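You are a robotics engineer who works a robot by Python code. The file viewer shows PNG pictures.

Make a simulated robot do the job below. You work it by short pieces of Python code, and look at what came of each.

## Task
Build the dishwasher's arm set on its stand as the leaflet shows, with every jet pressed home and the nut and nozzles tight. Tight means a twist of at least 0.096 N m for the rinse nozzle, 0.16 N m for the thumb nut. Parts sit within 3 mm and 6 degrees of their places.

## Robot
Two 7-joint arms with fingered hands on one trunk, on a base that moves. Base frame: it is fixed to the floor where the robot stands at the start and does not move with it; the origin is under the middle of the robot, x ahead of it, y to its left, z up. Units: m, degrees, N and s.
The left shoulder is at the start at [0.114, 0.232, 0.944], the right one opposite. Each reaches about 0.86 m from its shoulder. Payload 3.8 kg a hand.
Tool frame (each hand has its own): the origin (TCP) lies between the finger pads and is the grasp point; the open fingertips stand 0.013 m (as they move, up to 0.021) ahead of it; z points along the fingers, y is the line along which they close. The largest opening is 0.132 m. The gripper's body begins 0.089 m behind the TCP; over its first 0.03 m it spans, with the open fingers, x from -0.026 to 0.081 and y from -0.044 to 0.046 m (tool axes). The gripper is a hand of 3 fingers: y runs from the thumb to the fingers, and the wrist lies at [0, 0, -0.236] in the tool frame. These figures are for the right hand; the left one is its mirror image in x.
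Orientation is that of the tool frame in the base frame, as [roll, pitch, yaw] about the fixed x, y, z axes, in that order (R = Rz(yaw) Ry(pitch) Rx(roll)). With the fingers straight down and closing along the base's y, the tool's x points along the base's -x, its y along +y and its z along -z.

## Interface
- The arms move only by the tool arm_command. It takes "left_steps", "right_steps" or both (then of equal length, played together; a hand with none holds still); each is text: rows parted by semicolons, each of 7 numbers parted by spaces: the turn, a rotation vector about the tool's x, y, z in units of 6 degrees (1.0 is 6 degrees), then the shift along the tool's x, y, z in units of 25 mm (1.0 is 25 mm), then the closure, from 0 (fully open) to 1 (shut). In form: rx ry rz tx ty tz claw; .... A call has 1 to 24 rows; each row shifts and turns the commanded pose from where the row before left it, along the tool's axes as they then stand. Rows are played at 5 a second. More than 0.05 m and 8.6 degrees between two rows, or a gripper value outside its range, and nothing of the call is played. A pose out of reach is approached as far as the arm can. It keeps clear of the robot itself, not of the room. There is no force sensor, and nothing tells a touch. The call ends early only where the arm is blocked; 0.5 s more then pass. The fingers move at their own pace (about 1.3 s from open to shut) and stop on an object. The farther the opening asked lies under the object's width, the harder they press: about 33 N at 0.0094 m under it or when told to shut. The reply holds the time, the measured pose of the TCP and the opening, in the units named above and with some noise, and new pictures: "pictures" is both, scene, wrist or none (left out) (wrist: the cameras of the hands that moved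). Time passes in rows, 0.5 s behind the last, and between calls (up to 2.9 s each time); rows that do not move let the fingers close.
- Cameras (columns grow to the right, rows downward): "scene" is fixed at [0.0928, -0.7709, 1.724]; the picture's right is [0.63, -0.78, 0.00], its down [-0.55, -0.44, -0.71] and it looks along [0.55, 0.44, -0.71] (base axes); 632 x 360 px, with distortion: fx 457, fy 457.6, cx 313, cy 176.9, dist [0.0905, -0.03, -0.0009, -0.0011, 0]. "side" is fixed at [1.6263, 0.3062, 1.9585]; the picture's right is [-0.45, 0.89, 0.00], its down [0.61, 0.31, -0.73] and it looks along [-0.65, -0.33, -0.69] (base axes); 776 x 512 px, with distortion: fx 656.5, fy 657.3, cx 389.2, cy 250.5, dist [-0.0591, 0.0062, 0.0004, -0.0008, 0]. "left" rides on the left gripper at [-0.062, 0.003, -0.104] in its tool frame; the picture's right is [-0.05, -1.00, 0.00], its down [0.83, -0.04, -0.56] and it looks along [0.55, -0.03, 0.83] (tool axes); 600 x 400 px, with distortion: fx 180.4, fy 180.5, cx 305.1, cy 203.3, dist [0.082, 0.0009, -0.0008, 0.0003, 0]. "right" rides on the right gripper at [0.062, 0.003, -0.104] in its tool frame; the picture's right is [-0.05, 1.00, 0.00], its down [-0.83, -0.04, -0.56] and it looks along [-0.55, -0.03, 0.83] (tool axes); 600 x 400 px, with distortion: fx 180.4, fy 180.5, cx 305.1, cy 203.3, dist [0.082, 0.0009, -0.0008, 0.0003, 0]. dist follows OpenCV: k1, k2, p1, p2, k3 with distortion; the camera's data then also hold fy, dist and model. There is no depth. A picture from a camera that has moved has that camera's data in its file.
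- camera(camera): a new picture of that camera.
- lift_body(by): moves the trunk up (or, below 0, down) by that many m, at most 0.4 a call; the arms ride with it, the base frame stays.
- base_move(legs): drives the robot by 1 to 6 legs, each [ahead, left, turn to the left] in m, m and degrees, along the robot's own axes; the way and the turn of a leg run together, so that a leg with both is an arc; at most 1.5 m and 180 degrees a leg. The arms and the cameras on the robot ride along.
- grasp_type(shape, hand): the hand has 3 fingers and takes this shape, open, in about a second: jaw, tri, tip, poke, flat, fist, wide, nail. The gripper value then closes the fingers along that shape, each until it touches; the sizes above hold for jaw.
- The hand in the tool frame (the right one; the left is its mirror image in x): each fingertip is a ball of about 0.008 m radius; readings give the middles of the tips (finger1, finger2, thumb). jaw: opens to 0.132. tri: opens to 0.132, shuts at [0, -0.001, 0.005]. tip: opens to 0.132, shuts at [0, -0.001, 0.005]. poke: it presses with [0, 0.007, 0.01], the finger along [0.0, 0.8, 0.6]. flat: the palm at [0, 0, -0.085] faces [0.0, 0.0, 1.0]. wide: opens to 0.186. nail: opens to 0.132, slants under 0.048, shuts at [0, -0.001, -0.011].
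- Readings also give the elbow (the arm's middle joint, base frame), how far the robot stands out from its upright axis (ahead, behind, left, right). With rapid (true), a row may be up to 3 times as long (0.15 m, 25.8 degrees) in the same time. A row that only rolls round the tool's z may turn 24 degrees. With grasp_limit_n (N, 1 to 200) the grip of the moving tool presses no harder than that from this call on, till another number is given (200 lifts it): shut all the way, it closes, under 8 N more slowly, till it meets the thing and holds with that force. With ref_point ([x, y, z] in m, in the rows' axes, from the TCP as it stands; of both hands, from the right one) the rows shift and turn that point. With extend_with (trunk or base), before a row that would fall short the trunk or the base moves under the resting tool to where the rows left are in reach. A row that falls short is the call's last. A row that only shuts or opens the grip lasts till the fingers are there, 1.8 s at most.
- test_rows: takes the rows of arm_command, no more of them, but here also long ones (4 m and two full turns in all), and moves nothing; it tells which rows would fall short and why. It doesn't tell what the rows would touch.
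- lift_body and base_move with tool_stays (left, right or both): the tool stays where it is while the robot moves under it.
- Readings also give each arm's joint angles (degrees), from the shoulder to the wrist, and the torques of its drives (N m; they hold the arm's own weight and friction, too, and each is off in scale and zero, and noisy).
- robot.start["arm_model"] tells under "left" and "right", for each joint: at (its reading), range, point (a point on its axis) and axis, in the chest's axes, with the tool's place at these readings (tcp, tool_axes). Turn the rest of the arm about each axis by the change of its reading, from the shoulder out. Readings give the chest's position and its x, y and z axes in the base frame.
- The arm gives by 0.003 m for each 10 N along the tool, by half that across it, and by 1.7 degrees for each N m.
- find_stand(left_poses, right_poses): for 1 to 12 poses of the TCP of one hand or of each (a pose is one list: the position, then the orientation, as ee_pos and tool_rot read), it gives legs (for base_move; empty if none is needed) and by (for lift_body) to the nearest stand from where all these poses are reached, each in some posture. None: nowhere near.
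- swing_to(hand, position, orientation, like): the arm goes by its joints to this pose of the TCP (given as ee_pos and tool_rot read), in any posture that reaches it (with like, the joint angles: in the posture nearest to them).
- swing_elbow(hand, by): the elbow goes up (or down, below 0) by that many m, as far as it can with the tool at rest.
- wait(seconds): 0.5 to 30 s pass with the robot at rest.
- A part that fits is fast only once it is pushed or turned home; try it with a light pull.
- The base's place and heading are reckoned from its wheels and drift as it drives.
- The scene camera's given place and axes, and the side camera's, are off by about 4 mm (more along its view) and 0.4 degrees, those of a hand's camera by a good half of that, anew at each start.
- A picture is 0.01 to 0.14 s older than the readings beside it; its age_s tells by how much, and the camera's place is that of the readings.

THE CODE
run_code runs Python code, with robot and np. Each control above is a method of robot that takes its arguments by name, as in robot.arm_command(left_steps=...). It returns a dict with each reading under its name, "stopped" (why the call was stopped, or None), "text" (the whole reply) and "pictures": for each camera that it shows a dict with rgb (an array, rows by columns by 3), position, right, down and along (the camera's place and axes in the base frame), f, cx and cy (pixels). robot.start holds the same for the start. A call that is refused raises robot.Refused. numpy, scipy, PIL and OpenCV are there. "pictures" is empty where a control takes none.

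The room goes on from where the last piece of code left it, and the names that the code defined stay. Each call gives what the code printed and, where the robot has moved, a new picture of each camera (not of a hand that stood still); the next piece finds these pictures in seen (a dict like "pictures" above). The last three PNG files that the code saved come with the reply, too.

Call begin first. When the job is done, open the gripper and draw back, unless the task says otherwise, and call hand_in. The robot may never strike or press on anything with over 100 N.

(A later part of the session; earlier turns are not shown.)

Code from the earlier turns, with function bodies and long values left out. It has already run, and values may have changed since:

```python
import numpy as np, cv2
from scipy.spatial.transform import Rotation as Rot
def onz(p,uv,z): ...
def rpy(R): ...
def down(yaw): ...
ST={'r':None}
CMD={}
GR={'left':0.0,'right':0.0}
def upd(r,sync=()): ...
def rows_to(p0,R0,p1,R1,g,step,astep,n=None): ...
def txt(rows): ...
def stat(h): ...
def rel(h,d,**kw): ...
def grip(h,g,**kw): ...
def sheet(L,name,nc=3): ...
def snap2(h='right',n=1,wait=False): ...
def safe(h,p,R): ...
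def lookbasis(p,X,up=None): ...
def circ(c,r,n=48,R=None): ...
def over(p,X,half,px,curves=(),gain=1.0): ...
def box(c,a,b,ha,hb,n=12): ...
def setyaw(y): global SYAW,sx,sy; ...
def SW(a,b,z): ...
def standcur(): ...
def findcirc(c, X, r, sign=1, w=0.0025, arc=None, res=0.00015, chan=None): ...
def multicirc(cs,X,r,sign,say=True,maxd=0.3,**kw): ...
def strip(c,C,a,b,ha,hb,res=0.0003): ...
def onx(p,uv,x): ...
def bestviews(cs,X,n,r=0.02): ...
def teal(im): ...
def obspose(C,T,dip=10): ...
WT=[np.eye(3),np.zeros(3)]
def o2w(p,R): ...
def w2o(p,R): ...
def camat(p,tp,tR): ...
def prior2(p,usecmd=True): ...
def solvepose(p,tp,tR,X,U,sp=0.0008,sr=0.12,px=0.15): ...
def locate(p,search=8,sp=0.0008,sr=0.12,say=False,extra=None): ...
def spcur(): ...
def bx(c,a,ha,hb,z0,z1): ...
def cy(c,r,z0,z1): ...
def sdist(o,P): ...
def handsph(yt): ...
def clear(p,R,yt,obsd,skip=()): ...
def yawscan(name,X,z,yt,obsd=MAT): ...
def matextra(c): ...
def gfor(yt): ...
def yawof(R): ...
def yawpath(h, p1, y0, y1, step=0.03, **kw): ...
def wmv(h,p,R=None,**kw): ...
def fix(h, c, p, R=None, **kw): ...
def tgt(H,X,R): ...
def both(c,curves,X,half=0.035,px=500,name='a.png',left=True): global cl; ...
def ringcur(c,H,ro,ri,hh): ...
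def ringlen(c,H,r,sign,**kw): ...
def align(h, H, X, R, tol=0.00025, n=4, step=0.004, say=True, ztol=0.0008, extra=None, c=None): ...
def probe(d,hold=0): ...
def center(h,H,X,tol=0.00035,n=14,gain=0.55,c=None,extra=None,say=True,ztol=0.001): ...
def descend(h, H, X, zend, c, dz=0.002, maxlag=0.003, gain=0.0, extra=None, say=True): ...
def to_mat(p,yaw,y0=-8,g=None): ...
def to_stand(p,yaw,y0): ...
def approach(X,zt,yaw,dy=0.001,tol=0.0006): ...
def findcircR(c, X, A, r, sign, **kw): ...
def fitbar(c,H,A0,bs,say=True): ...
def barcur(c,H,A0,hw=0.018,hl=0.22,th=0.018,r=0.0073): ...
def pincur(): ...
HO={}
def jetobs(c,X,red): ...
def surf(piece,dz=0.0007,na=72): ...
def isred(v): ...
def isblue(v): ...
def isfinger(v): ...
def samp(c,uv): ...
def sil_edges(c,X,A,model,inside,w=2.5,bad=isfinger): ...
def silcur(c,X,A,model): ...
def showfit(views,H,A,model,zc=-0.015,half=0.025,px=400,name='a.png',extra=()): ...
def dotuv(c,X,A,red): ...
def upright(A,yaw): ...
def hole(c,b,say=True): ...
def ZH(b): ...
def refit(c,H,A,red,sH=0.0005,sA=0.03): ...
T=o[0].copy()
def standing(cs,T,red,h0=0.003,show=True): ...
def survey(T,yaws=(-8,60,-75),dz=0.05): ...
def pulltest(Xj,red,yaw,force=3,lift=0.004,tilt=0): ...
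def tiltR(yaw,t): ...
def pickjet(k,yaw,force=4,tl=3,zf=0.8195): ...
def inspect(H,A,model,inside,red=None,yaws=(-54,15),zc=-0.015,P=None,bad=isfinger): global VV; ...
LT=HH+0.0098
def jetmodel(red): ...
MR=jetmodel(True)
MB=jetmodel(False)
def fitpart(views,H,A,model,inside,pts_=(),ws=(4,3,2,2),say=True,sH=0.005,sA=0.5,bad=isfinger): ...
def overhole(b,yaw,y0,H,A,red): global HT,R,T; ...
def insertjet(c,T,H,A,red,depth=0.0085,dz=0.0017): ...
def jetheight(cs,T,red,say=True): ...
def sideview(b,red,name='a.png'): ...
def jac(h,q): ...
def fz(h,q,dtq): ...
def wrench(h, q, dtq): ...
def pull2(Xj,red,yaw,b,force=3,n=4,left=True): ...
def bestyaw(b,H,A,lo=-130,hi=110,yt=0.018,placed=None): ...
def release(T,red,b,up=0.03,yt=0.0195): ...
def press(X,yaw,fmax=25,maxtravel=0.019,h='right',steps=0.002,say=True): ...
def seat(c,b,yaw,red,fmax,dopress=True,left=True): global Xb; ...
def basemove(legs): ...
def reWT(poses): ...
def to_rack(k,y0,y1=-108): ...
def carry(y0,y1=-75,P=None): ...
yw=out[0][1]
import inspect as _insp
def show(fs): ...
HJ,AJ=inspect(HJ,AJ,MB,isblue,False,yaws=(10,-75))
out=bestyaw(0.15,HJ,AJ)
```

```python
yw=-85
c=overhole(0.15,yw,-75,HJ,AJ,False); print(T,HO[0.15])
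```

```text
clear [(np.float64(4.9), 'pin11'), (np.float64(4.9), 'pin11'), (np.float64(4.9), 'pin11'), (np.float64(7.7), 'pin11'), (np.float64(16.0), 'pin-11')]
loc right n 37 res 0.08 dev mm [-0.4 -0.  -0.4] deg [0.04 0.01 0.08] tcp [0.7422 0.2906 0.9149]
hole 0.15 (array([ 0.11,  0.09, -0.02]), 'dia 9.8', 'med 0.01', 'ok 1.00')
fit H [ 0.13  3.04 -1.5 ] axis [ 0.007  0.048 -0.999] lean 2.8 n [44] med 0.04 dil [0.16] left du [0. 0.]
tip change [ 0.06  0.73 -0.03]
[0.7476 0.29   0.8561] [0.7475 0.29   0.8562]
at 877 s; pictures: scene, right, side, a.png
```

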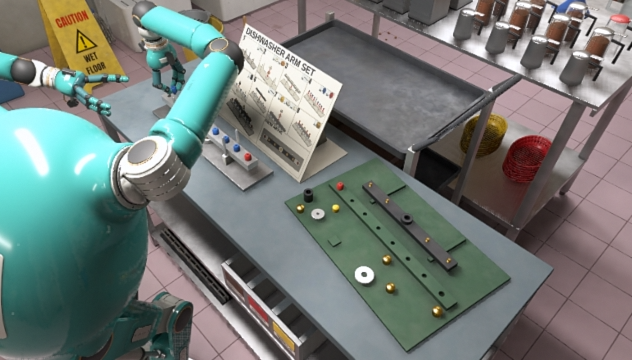

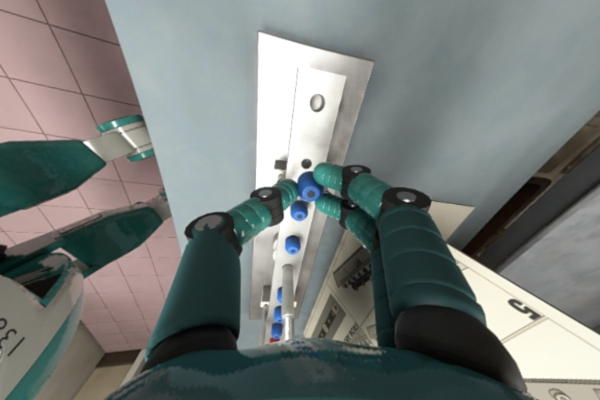

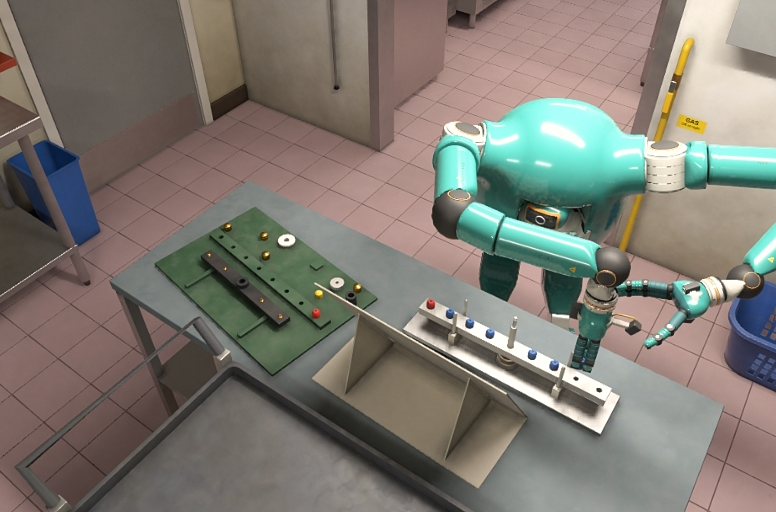

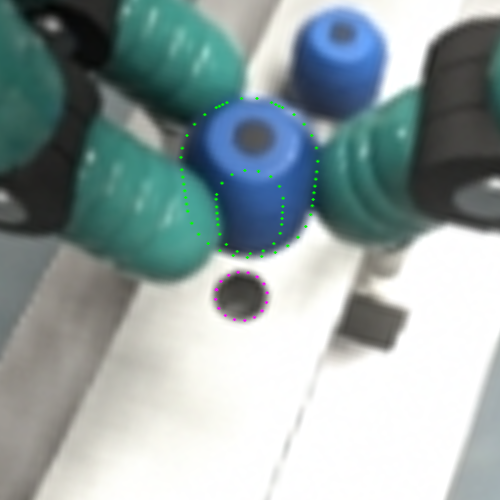

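```python
H2,A2=refit(c,HJ,AJ,False)
HJ=(HJ+H2)/2; a=(AJ[:,2]+A2[:,2]); a/=np.linalg.norm(a); v=np.cross(AJ[:,2],a); AJ=Rot.from_rotvec(v).as_matrix()@AJ; HT=HJ-LT*AJ[:,2]
ok=seat(c,0.15,yw,False,13,dopress=True); print(ok)
```

```text
fit H [ 0.13  3.04 -1.5 ] axis [ 0.007  0.048 -0.999] lean 2.8 n [44] med 0.04 dil [0.16] left du [0. 0.]
center [0.77, 0.56, 1.16, 0.55, 0.21] err [ 0.02  0.21 -0.58] n 12 res 0.12
  depth 0.3 lag -0.8 lat [-0.06 -0.87] dot px [0.01 0.  ] dtq [ 0.4 -1.1 -0.1 -0.5]
  depth 2.0 lag -0.8 lat [-0.63 -0.15] dot px [0.01 0.  ] dtq [ 0.  -0.6 -0.2 -0.1]
  depth 4.5 lag -1.6 lat [-0.37 -0.23] dot px [-0.    0.01] dtq [ 0.2 -0.8 -0.2  0. ]
  depth 6.5 lag -1.9 lat [-0.58 -0.16] dot px [0.02 0.01] dtq [ 0.1 -0.9 -0.2  0.1]
  depth 7.5 lag -1.2 lat [-0.49 -0.1 ] dot px [0.01 0.01] dtq [ 0.  -0.9 -0.2  0.1]
  depth 7.7 lag -0.7 lat [-0.87  0.4 ] dot px [ 0.11 -0.01] dtq [ 0.3 -0.3  0.1  0.2]
top, if seated, is off the hole by [-0.3 -0.3]
press F [-0.3, 2.3, 6.1, 9.0, 10.4, 14.2] pt [-1.6  0.1 -1. ]
center [1.41, 0.92, 1.14, 0.27] err [0.2  0.18 0.29] n 14 res 0.10
hand [ 0.1 -0.2 -0.4] F [-2.3 -0.6 -0. ] jet top [ 0.3  0.  -0.2] 0.0084
hand [ 0.1 -0.3  0.9] F [-1.4 -0.6  3.9] jet top [0.2 0.  0.5] 0.0083
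hand [ 0.6 -0.5  3.7] F [-0.6 -0.   4.2] jet top [0.4 0.  3.9] 0.0082
True
at 908 s; pictures: scene, right, side, b.png, a.png
```

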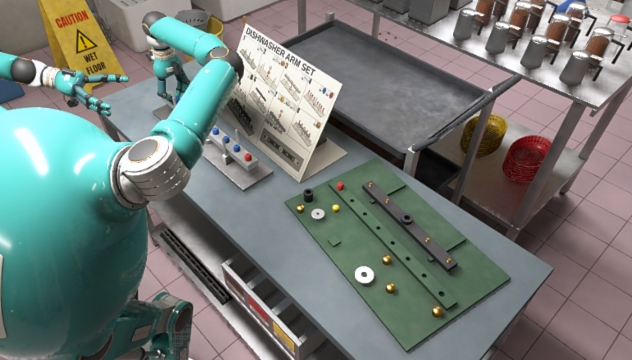

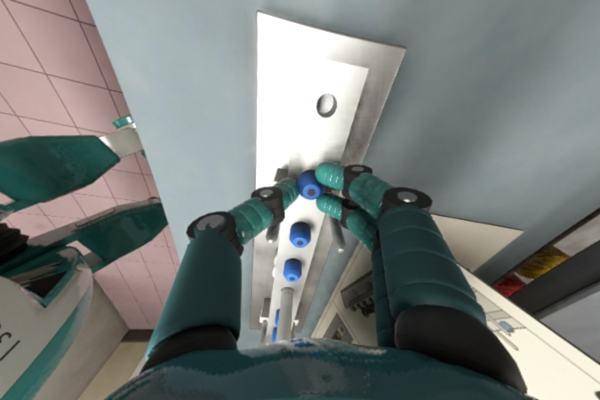

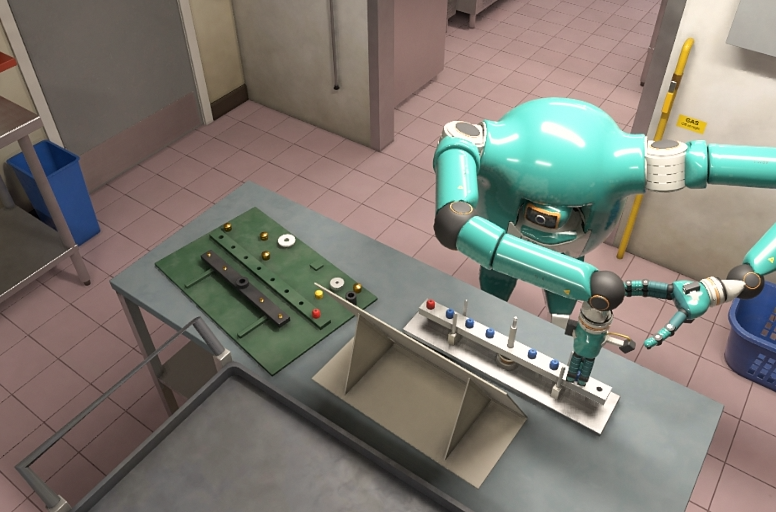

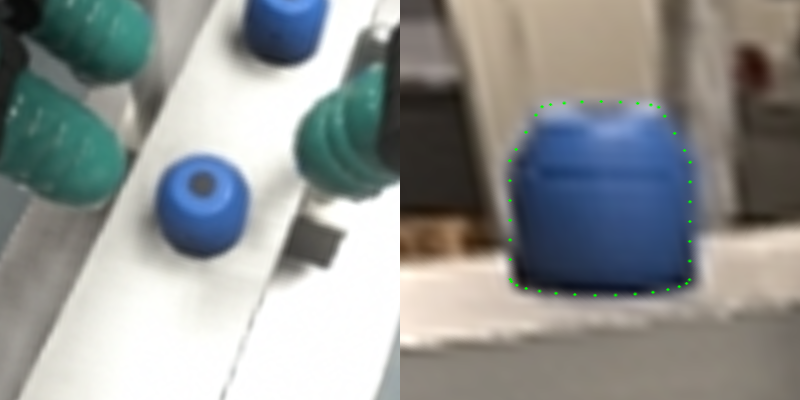

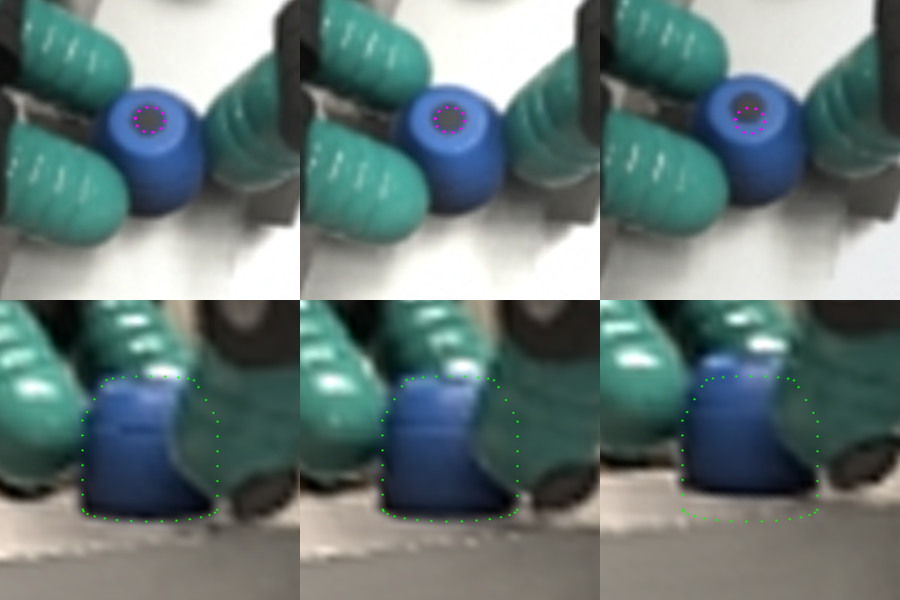

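```python
rel('right',[0,0,-0.004],step=0.002,say=False)
c,Xb=release(T,False,0.15)
r=wmv('right',T+[0,0,0.135],down(yw),step=0.015,say=False)
to_rack(0,yw); HJ,AJ,c=pickjet(0,-108,zf=0.8212); print(HJ,AJ[:,2])
```

```text
top, if seated, is off the hole by [ 0.1 -0.3]
tips [ 0.0207  0.0053  0.0215  0.0064 -0.0223  0.0041] jet seen off [-0.   0.8  0. ]
center [1.2, 1.54, 0.8, 0.7, 0.94] err [ 0.54 -0.77 -0.75] n 0 res 0.00
tips [ 0.0129  0.0046  0.0136  0.0058 -0.014   0.004 ] 0.0091 moved by [-0.1  1.3  0. ]
fit H [-0.02  2.81 -1.13] axis [-0.006  0.066 -0.998] lean 3.8 n [77] med 0.20 dil [-0.1] left du [0. 0.]
tips [ 0.0129  0.0046  0.0136  0.0058 -0.014   0.004 ] 0.0091
[-0.      0.0028 -0.0011] [-0.006   0.0663 -0.9978]
at 929 s; pictures: scene, right, side, a.png
```

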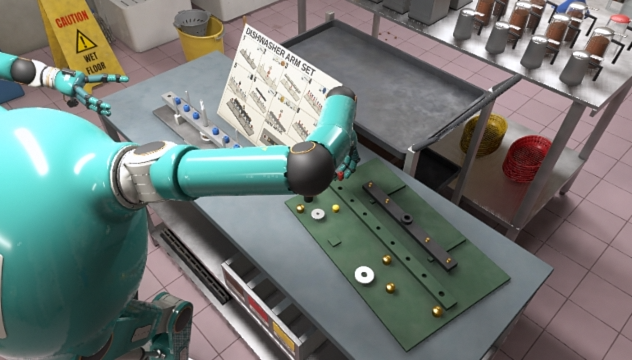

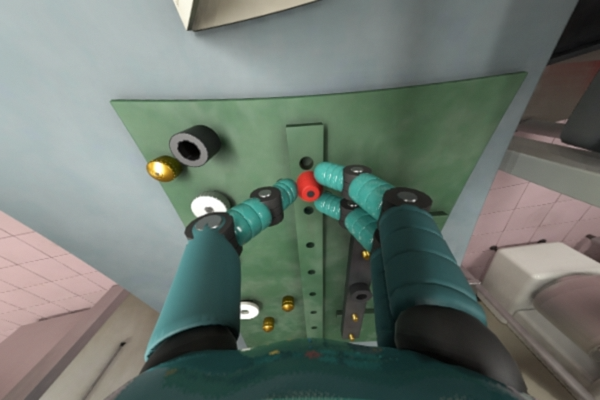

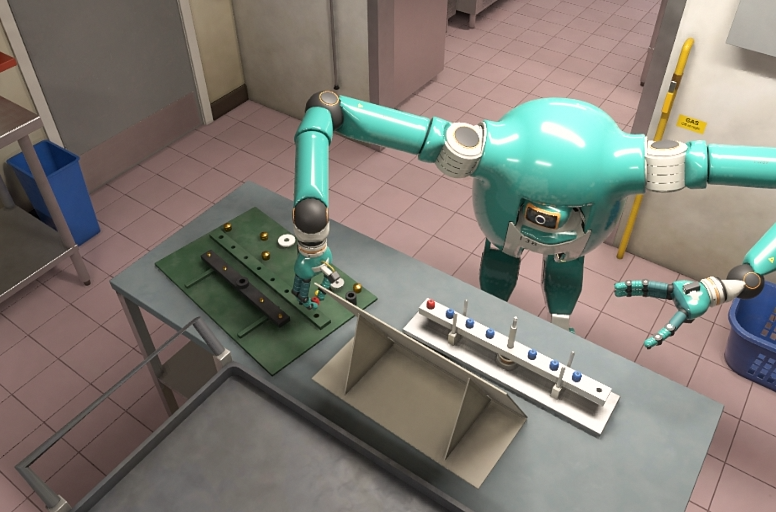

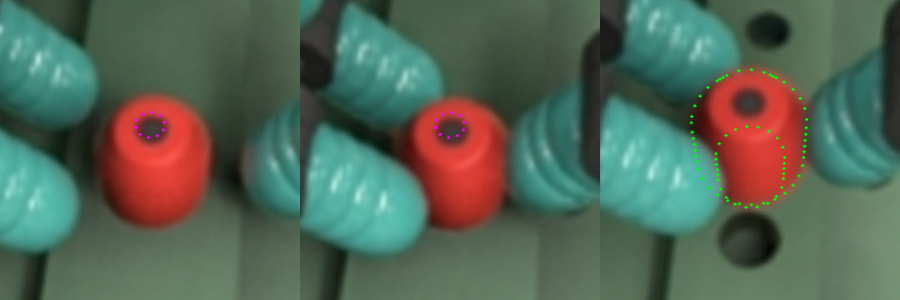

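```python
carry(-108); HJ,AJ=inspect(HJ,AJ,MR,isred,True,yaws=(10,-75)); out=bestyaw(0.2,HJ,AJ)
print([(y,round(1000*float(d),1)) for d,y in sorted(out,key=lambda t:t[1])][::3])
```

```text
n 43 68 res 0.07 0.12
n 23 70 res 0.15 0.14
fit H [ 0.4   3.02 -1.7 ] axis [ 0.005  0.062 -0.998] lean 3.6 n [87, 41, 73, 68] med 0.14 dil [-0.16 -0.09 -0.11  0.03] left du [-0.13 -0.9 ]
[(65, 31.1), (68, 30.4), (-79, 30.2), (-76, 29.8), (62, 29.7), (71, 29.4), (-82, 29.2), (-73, 28.4)]
[(-130, 12.6), (-121, 16.0), (-112, 19.0), (-103, 22.2), (-94, 25.1), (-85, 28.1), (-76, 29.8), (-67, 25.6), (-58, 21.3), (-49, 16.7), (-40, 12.5), (-31, 8.8), (-22, 5.9), (-13, 4.2), (-4, 3.9), (5, 5.1), (14, 7.6), (23, 11.1), (32, 15.1), (41, 19.6), (50, 24.1), (59, 28.3), (68, 30.4), (77, 27.4), (86, 24.4), (95, 21.6), (104, 18.4)]
at 942 s; pictures: scene, right, side, a.png
```

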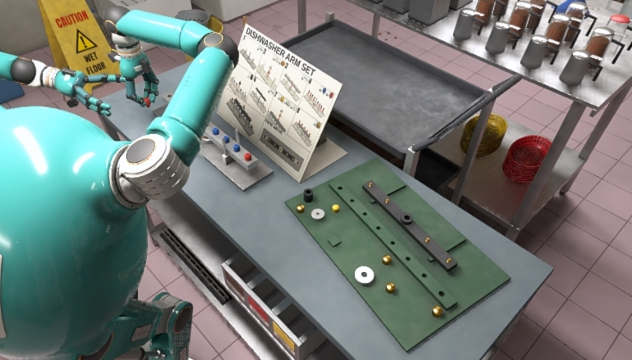

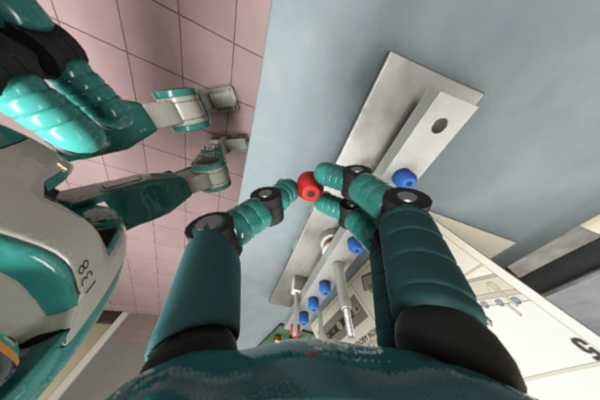

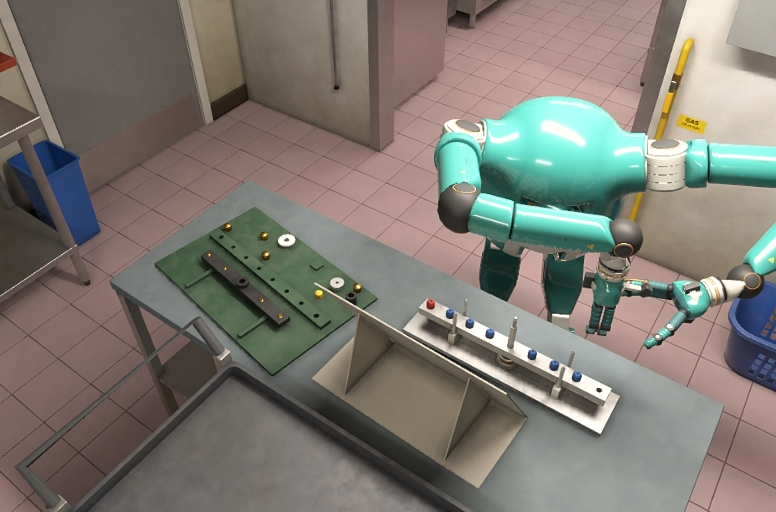

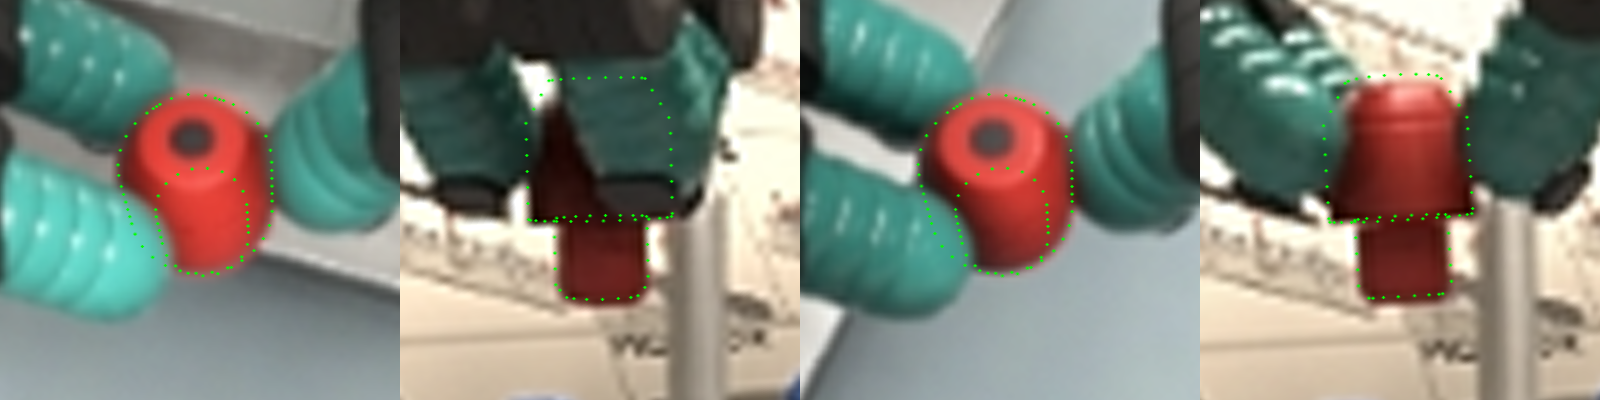

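```python
yw=-80
print(safe('right',*w2o(HO[0.2]+[0,0,0.015],down(yw))))
c=overhole(0.2,yw,-75,HJ,AJ,True); print(T,HO[0.2])
```

```text
True
clear [(np.float64(28.9), 'J0.15'), (np.float64(29.1), 'J0.15'), (np.float64(33.3), 'J0.15'), (np.float64(41.9), 'J0.15'), (np.float64(53.0), 'J0.15')]
loc right n 36 res 0.10 dev mm [-0.   0.4 -0.4] deg [ 0.05 -0.03  0.14] tcp [0.7522 0.3382 0.913 ]
hole 0.2 (array([-0.62,  0.43,  0.28]), 'dia 11.9', 'med 0.01', 'ok 1.00')
fit H [ 0.54  3.1  -1.73] axis [ 0.013  0.06  -0.998] lean 3.5 n [81] med 0.14 dil [-0.02] left du [0. 0.]
tip change [-0.07  0.14 -0.03]
[0.7537 0.3401 0.8562] [0.7542 0.3396 0.856 ]
at 947 s; pictures: scene, right, side, a.png
```

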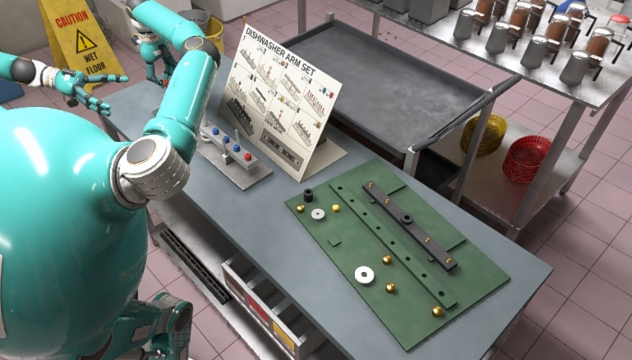

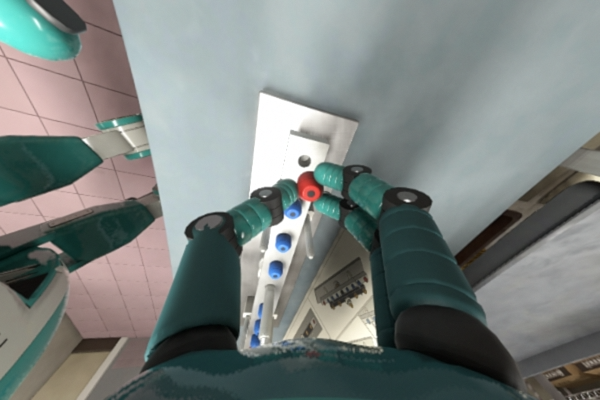

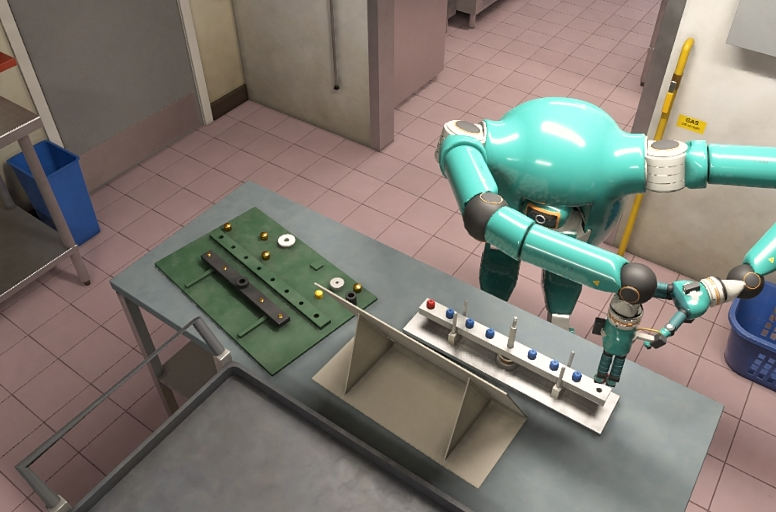

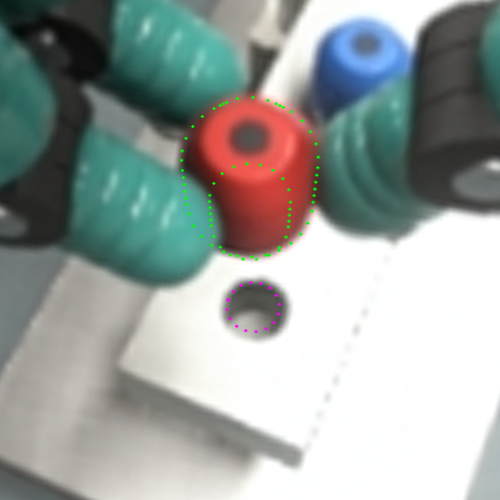

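```python
ok=seat(c,0.2,yw,True,13,dopress=False); print(ok,Xb); XRp=Xb.copy()
print(stat('left') if False else '', ST['r']['left_joint angles'], ST['r'].keys())
```

```text
center [0.44, 1.18, 1.01, 0.2] err [ 0.05 -0.19  0.14] n 20 res 0.07
  depth 0.9 lag -0.7 lat [-0.61  0.99] dot px [ 0.07 -0.03] dtq [-0.8  0.2 -0.2  0.1]
  depth 2.2 lag -0.3 lat [0.21 0.28] dot px [0.47 0.02] dtq [-1.2 -0.2 -0.2  0. ]
  depth 3.8 lag -0.2 lat [-0.37  0.65] dot px [0.47 0.04] dtq [-0.8 -0.2 -0.1  0.3]
  depth 5.7 lag -0.4 lat [0.35 0.01] dot px [0.52 0.09] dtq [-0.9  0.7 -0.1  0.6]
  depth 7.3 lag -0.3 lat [-0.24  0.71] dot px [0.47 0.04] dtq [-0.9 -0.1 -0.1  0. ]
top, if seated, is off the hole by [0.1 0.2]
True [0.7538 0.3403 0.8734]
 [129.7, 108.9, -129.8, 130.9, 19.4, 28.9, -36.8] dict_keys(['stopped', 'text', 'time_s', 'left_ee_pos', 'left_tool_rot', 'left_opening', 'left_shape', 'left_fingertips', 'left_joint angles', 'left_joint torques', 'left_elbow', 'right_ee_pos', 'right_tool_rot', 'right_opening', 'right_shape', 'right_fingertips', 'right_joint angles', 'right_joint torques', 'right_elbow', "right joints allow a turn about the tool's z of", 'trunk travel left (down, up)', 'robot x, y, heading', 'stands out', 'chest position', 'chest axes', 'pictures'])
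at 957 s; pictures: scene, right, side, b.png
```

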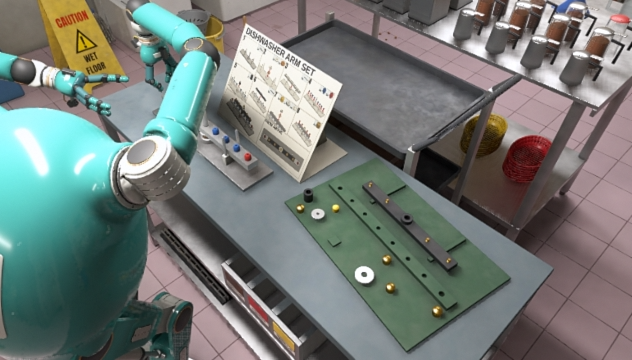

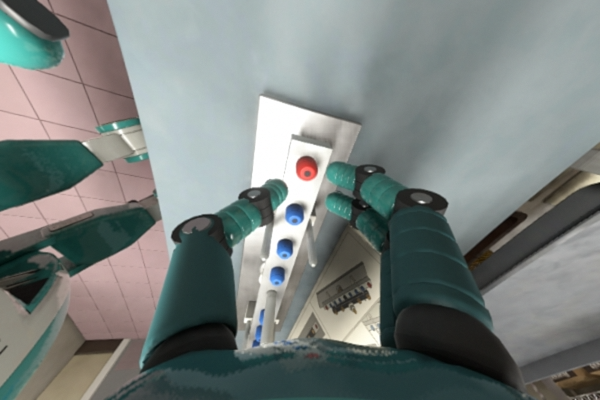

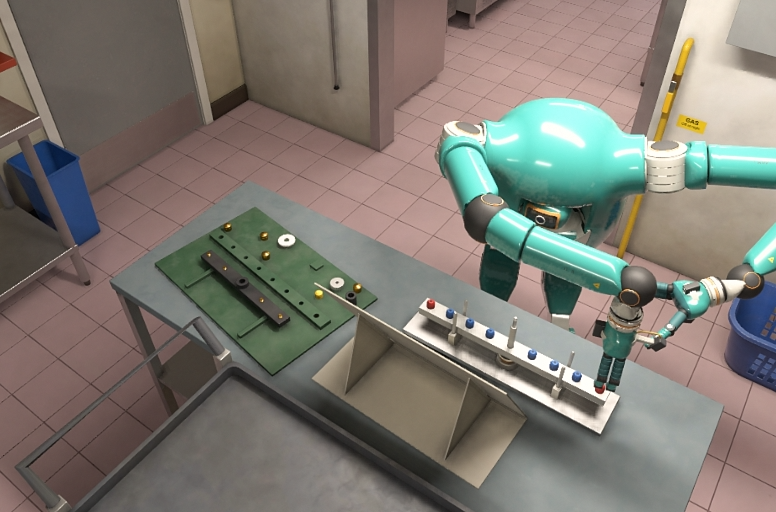

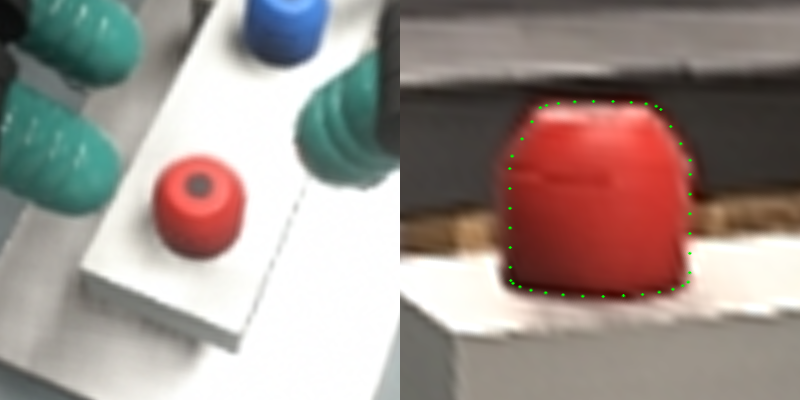

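```python
wmv('right',T+[0,0,0.135],down(yw),step=0.015,say=False)
XRm=np.array([0.6997,-0.058,0.873])
yawpath('right',[0.67,0.13,1.0],yw,-60,say=False)
yawpath('right',[XRm[0],XRm[1],0.97],-60,-45)
print(o2w(*CMD['left'])[0],rpy(o2w(*CMD['left'])[1]))
am=robot.start['arm_model']['left']; print([j['range'] for j in am['joints']] if 'joints' in am else am.keys())
for y in (0,45,90,135,180,-45,-90):
    p,R_=w2o(XRp+[0,0,0.12],down(y))
    t=robot.test_rows(left_steps=txt(rows_to(*CMD['left'],p,R_,GR['left'],0.1,20)))['text']; print(y,t[:400])
```

```text
right t=962.4 p=[ 0.6998 -0.057   0.9724] rpy=[-179.9   -0.3  135.1] open=0.0237 q=[114.0, 93.3, -63.6, 128.1, 113.0, -95.6, 36.7] err_mm=[-0.4  2.4  2.6] errdeg=[0.1 0.3 0.1]
[0.6007 0.3574 0.938 ] [180.     -75.     -54.1179]
dict_keys(['at', 'range', 'point', 'axis', 'slides', 'tcp', 'tool_axes'])
0 every row is in reach
left fingertips at the last pose, as now bent (base frame): [[0.767, 0.414, 0.99], [0.743, 0.414, 0.99], [0.755, 0.265, 0.991]]
45 every row is in reach
left fingertips at the last pose, as now bent (base frame): [[0.711, 0.401, 0.99], [0.694, 0.384, 0.99], [0.808, 0.287, 0.991]]
90 every row is in reach
left fingertips at the last pose, as now bent (base frame): [[0.681, 0.352, 0.99], [0.681, 0.328, 0.99], [0.83, 0.34, 0.991]]
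135 every row is in reach
left fingertips at the last pose, as now bent (base frame): [[0.694, 0.296, 0.99], [0.711, 0.279, 0.99], [0.808, 0.393, 0.991]]
180 every row is in reach
left fingertips at the last pose, as now bent (base frame): [[0.743, 0.266, 0.99], [0.767, 0.266, 0.99], [0.755, 0.415, 0.991]]
-45 every row is in reach
left fingertips at the last pose, as now bent (base frame): [[0.815, 0.384, 0.99], [0.798, 0.401, 0.99], [0.702, 0.287, 0.991]]
-90 every row is in reach
left fingertips at the last pose, as now bent (base frame): [[0.829, 0.328, 0.99], [0.829, 0.352, 0.99], [0.68, 0.34, 0.991]]
at 962 s; pictures: scene, right, side
```

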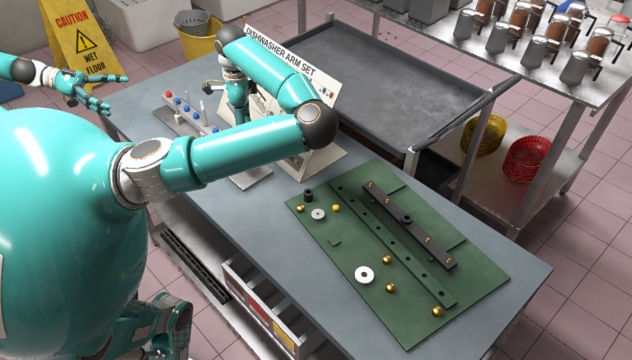

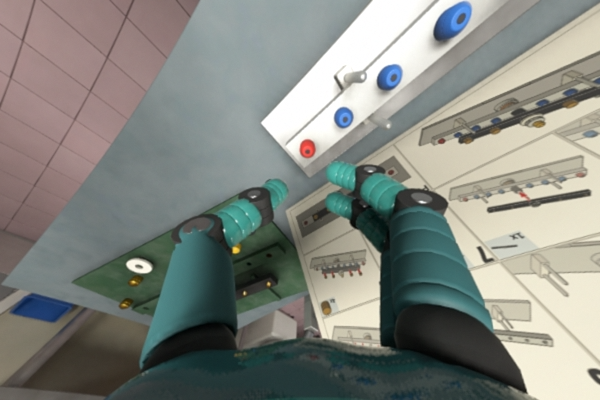

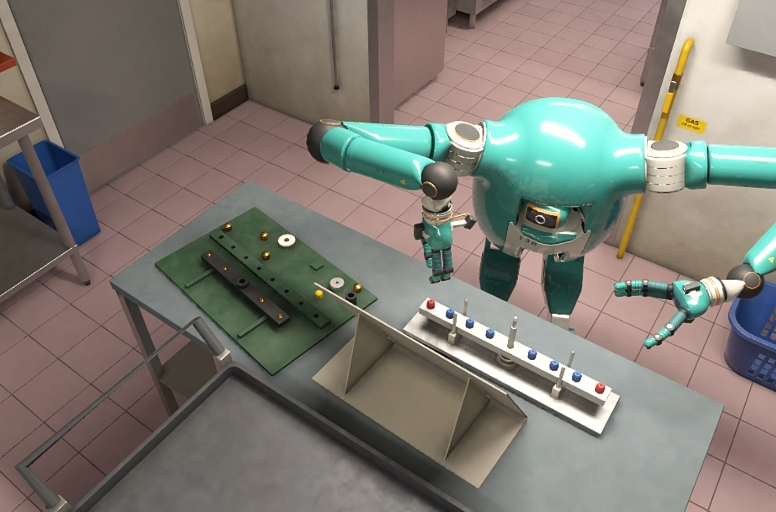

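```python
LPARK=o2w(*CMD['left'])
grip('left',1.0,grasp_limit_n=33,hold=3,say=False)
wmv('left',[0.62,0.38,0.99],say=False)
wmv('left',[0.72,0.37,0.99],down(126))
wmv('left',XRp+[0,0,0.06],down(126))
grip('right',1.0,grasp_limit_n=33,hold=3,say=False)
wmv('right',XRm+[0,0,0.045],down(-45))
cl=locate(snap2('left',2),10,0.003,0.4,say=True); c=locate(snap2(n=2),say=True)
print(cl['tips'],c['tips'])
for cc,X in((cl,XRp),(c,XRm)):
    uv=dotuv(cc,X,np.eye(3),True); print(None if uv is None else (onz(cc,uv,X[2])-X)*1000)
sheet([over(cl,XRp,0.04,400,[circ(XRp,0.0023,10)]),over(c,XRm,0.04,400,[circ(XRm,0.0023,10)])],'a.png')
```

```text
left t=971.7 p=[0.7186 0.3715 0.9908] rpy=[180.    0.2 -53.8] open=0.0001 q=[151.8, 58.8, -115.5, 90.5, -54.0, 78.3, 67.7] err_mm=[-2.   2.9  1. ] errdeg=[0.2 0.1 0.2]
left t=972.6 p=[0.7532 0.3389 0.9363] rpy=[180.    0.2 -53.8] open=0.0001 q=[145.1, 50.7, -114.9, 85.4, -55.7, 72.7, 69.4] err_mm=[-1.3 -0.   3.1] errdeg=[0.2 0.1 0.2]
right t=975.5 p=[ 0.7008 -0.0569  0.9191] rpy=[-179.7   -0.2  135.1] open=0.0 q=[110.1, 93.7, -68.8, 131.7, 106.5, -88.6, 37.2] err_mm=[0.6 2.5 1.3] errdeg=[-0.1  0.4  0.1]
loc left n 40 res 0.11 dev mm [ 1.8 -0.4  0.1] deg [-0.33 -0.38 -0.11] tcp [0.7532 0.341  0.9364]
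loc right n 47 res 0.06 dev mm [-0.7 -1.4 -0.4] deg [0.05 0.07 0.  ] tcp [ 0.6989 -0.0572  0.919 ]
[[-0.0116 -0.002   0.001 ]
 [ 0.0125 -0.0026  0.0027]
 [ 0.      0.0009  0.0004]] [[ 0.0119  0.0014  0.004 ]
 [-0.0118  0.0021  0.0033]
 [-0.0004  0.0001  0.0021]]
[ 1.2028 -0.9879  0.    ]
None
at 977 s; pictures: scene, right, left, side, a.png
```

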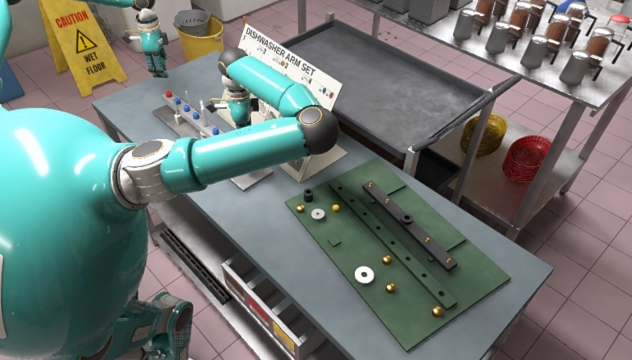

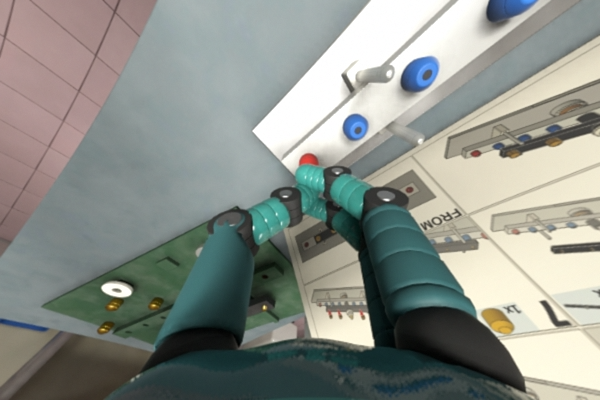

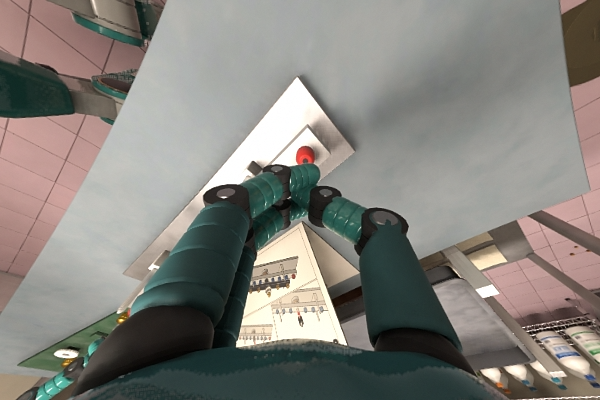

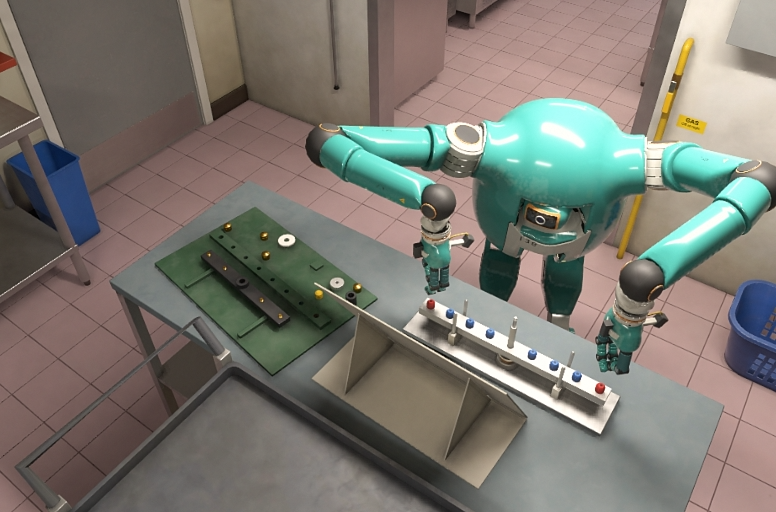

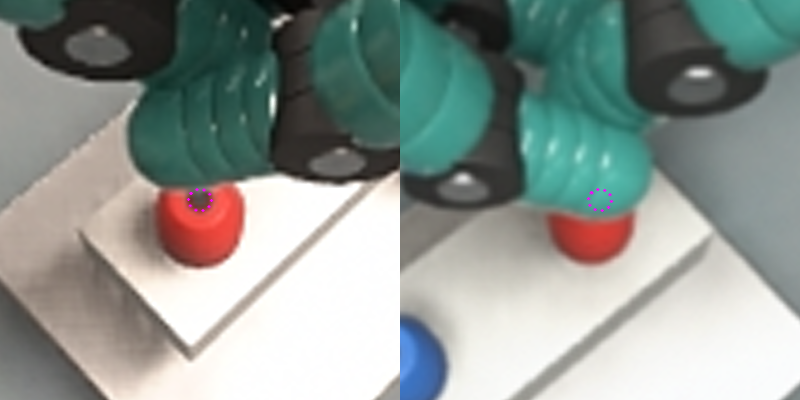

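```python
rel('right',[0,0,0.03],say=False); rel('left',[0,0,0.015],say=False)
c=locate(snap2(n=2),say=True); uv=dotuv(c,XRm,np.eye(3),True); P=onz(c,uv,XRm[2]); print(P,HO[-0.2],(P-HO[-0.2])*1000)
cl=locate(snap2('left',2),10,0.003,0.4,say=True); uv=dotuv(cl,XRp,np.eye(3),True); print((onz(cl,uv,XRp[2])-XRp)*1000)
sheet([over(cl,XRp,0.04,400,[circ(XRp,0.0023,10)]),over(c,XRm,0.04,400,[circ(XRm,0.0023,10)])],'a.png')
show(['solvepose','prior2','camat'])
```

```text
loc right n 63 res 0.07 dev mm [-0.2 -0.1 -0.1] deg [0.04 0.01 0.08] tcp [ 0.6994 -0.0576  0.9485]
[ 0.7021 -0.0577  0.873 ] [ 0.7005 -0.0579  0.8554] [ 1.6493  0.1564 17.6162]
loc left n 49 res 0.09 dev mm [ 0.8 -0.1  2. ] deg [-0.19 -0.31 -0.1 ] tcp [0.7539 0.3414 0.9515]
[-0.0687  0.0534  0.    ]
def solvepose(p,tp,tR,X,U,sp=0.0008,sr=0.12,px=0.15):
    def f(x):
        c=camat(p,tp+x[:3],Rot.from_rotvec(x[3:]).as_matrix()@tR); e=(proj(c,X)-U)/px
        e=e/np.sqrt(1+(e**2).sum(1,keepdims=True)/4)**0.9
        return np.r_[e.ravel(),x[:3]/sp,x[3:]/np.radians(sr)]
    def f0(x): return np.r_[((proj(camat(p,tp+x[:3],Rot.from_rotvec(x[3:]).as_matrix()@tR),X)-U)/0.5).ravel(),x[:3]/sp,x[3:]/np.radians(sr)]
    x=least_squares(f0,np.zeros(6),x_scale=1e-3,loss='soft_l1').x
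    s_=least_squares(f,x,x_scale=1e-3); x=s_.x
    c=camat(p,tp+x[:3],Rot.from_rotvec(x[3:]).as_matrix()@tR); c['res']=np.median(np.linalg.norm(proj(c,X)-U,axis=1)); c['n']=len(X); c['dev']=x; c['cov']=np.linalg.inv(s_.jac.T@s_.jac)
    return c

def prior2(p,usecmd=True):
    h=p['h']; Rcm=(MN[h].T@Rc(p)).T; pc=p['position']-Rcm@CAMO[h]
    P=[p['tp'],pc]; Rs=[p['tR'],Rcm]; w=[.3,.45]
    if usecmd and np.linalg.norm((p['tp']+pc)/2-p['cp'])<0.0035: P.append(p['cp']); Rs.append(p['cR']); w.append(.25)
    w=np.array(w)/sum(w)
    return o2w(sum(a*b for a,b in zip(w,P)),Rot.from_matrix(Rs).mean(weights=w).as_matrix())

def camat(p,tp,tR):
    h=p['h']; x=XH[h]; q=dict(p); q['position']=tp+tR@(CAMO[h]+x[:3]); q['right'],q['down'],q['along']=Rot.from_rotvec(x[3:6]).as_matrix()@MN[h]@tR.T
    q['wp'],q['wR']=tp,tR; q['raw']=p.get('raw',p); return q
at 981 s; pictures: scene, right, left, side, a.png
```

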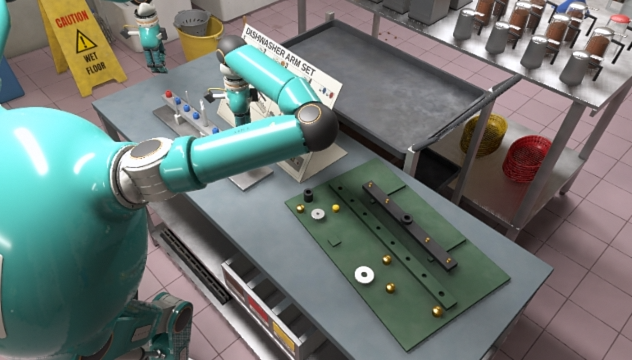

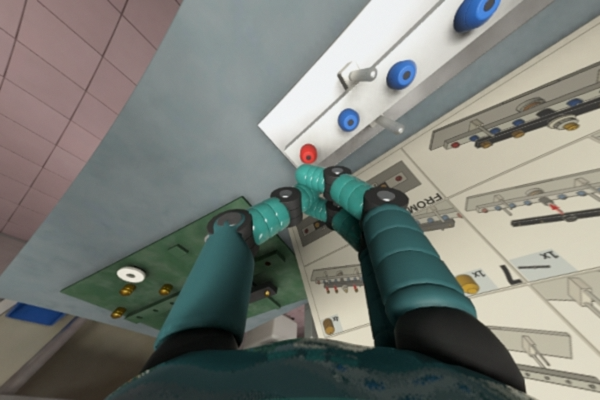

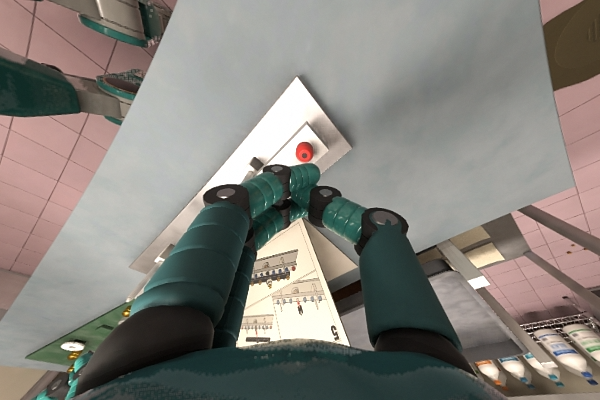

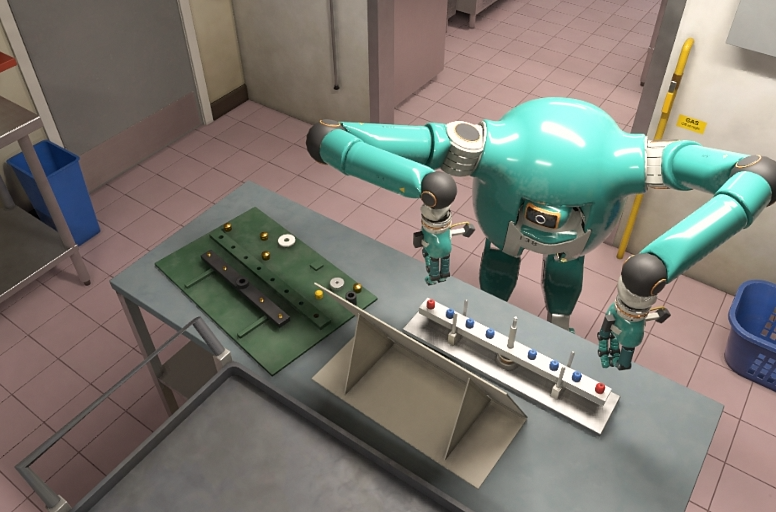

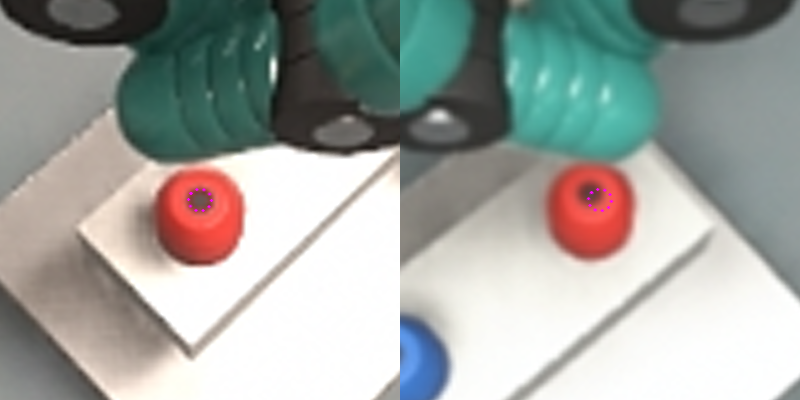

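```python
XRm=P.copy()
def rel2(dl,dr,hold=0):
    kw={}
    for h,d in (('left',dl),('right',dr)):
        p,R_=CMD[h]; p1=p+WT[0].T@np.array(d,float); kw[h+'_steps']=txt(rows_to(p,R_,p1,R_,GR[h],0.01,7,n=max(1,int(np.ceil(max(np.linalg.norm(dl),np.linalg.norm(dr))/0.005))))); kw[h]=(p1,R_)
    new={h:kw.pop(h) for h in('left','right')}
    r=robot.arm_command(pictures='none',**kw); upd(r)
    if r['stopped']: print('STOPPED',r['stopped']); upd(r,sync=('left','right')); raise RuntimeError
    for h in new: CMD[h]=new[h]
    return r
def locL(n=1): return locate(snap2('left',n),10,0.002,0.3)
def Hpress(c):
    t=c['tips'][2]; return np.array([0,t[1]*0.6+c['tips'][:2,1].mean()*0.4,t[2]+0.012])
Hr=Hpress(c); Hl=Hpress(cl); print(Hr,Hl)
c=center('right',Hr,XRm+[0,0,0.02],tol=0.002,n=2,c=c)
c=center('right',Hr,XRm+[0,0,0.005],tol=0.0007,n=4,c=c)
for dz in(0.02,0.006,0.005,0.005):
    cl=locL(2); e=XRp+[0,0,dz]-(cl['wp']+cl['wR']@Hl); print('left',cl['n'],(e*1000).round(1),(cl['dev'][:3]*1000).round(1))
    fix('left',cl,cl['wp']+e*(1 if np.linalg.norm(e)>0.003 else 0.6),step=0.008,say=False)
cl=locL(2); c=locate(snap2(n=2)); print((cl['wp']+cl['wR']@Hl-XRp)*1000,(c['wp']+c['wR']@Hr-XRm)*1000)
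sheet([over(cl,XRp,0.04,400,[circ(XRp,0.0023,10)]),over(c,XRm,0.04,400,[circ(XRm,0.0023,10)])],'a.png')
```

```text
[0.     0.0008 0.0141] [ 0.     -0.0004  0.0124]
center [2.37, 0.7, 0.5] err [-0.47  0.17 -0.22] n 43 res 0.06
center [0.5, 0.67] err [0.47 0.47 0.3 ] n 36 res 0.09
left 47 [ -0.5  -1.3 -45.6] [ 1.2 -0.6  1.7]
left 28 [ -1.5   0.7 -12.8] [ 1.5 -0.5  1.4]
left 22 [-1.2  1.3 -1.6] [ 1.8 -0.9  1.8]
left 22 [ 0.4  0.3 -1.5] [ 1.6 -0.6  2. ]
[-0.2356  0.1371  5.7026] [-0.526  -0.4457  4.5683]
at 998 s; pictures: scene, right, left, side, a.png
```

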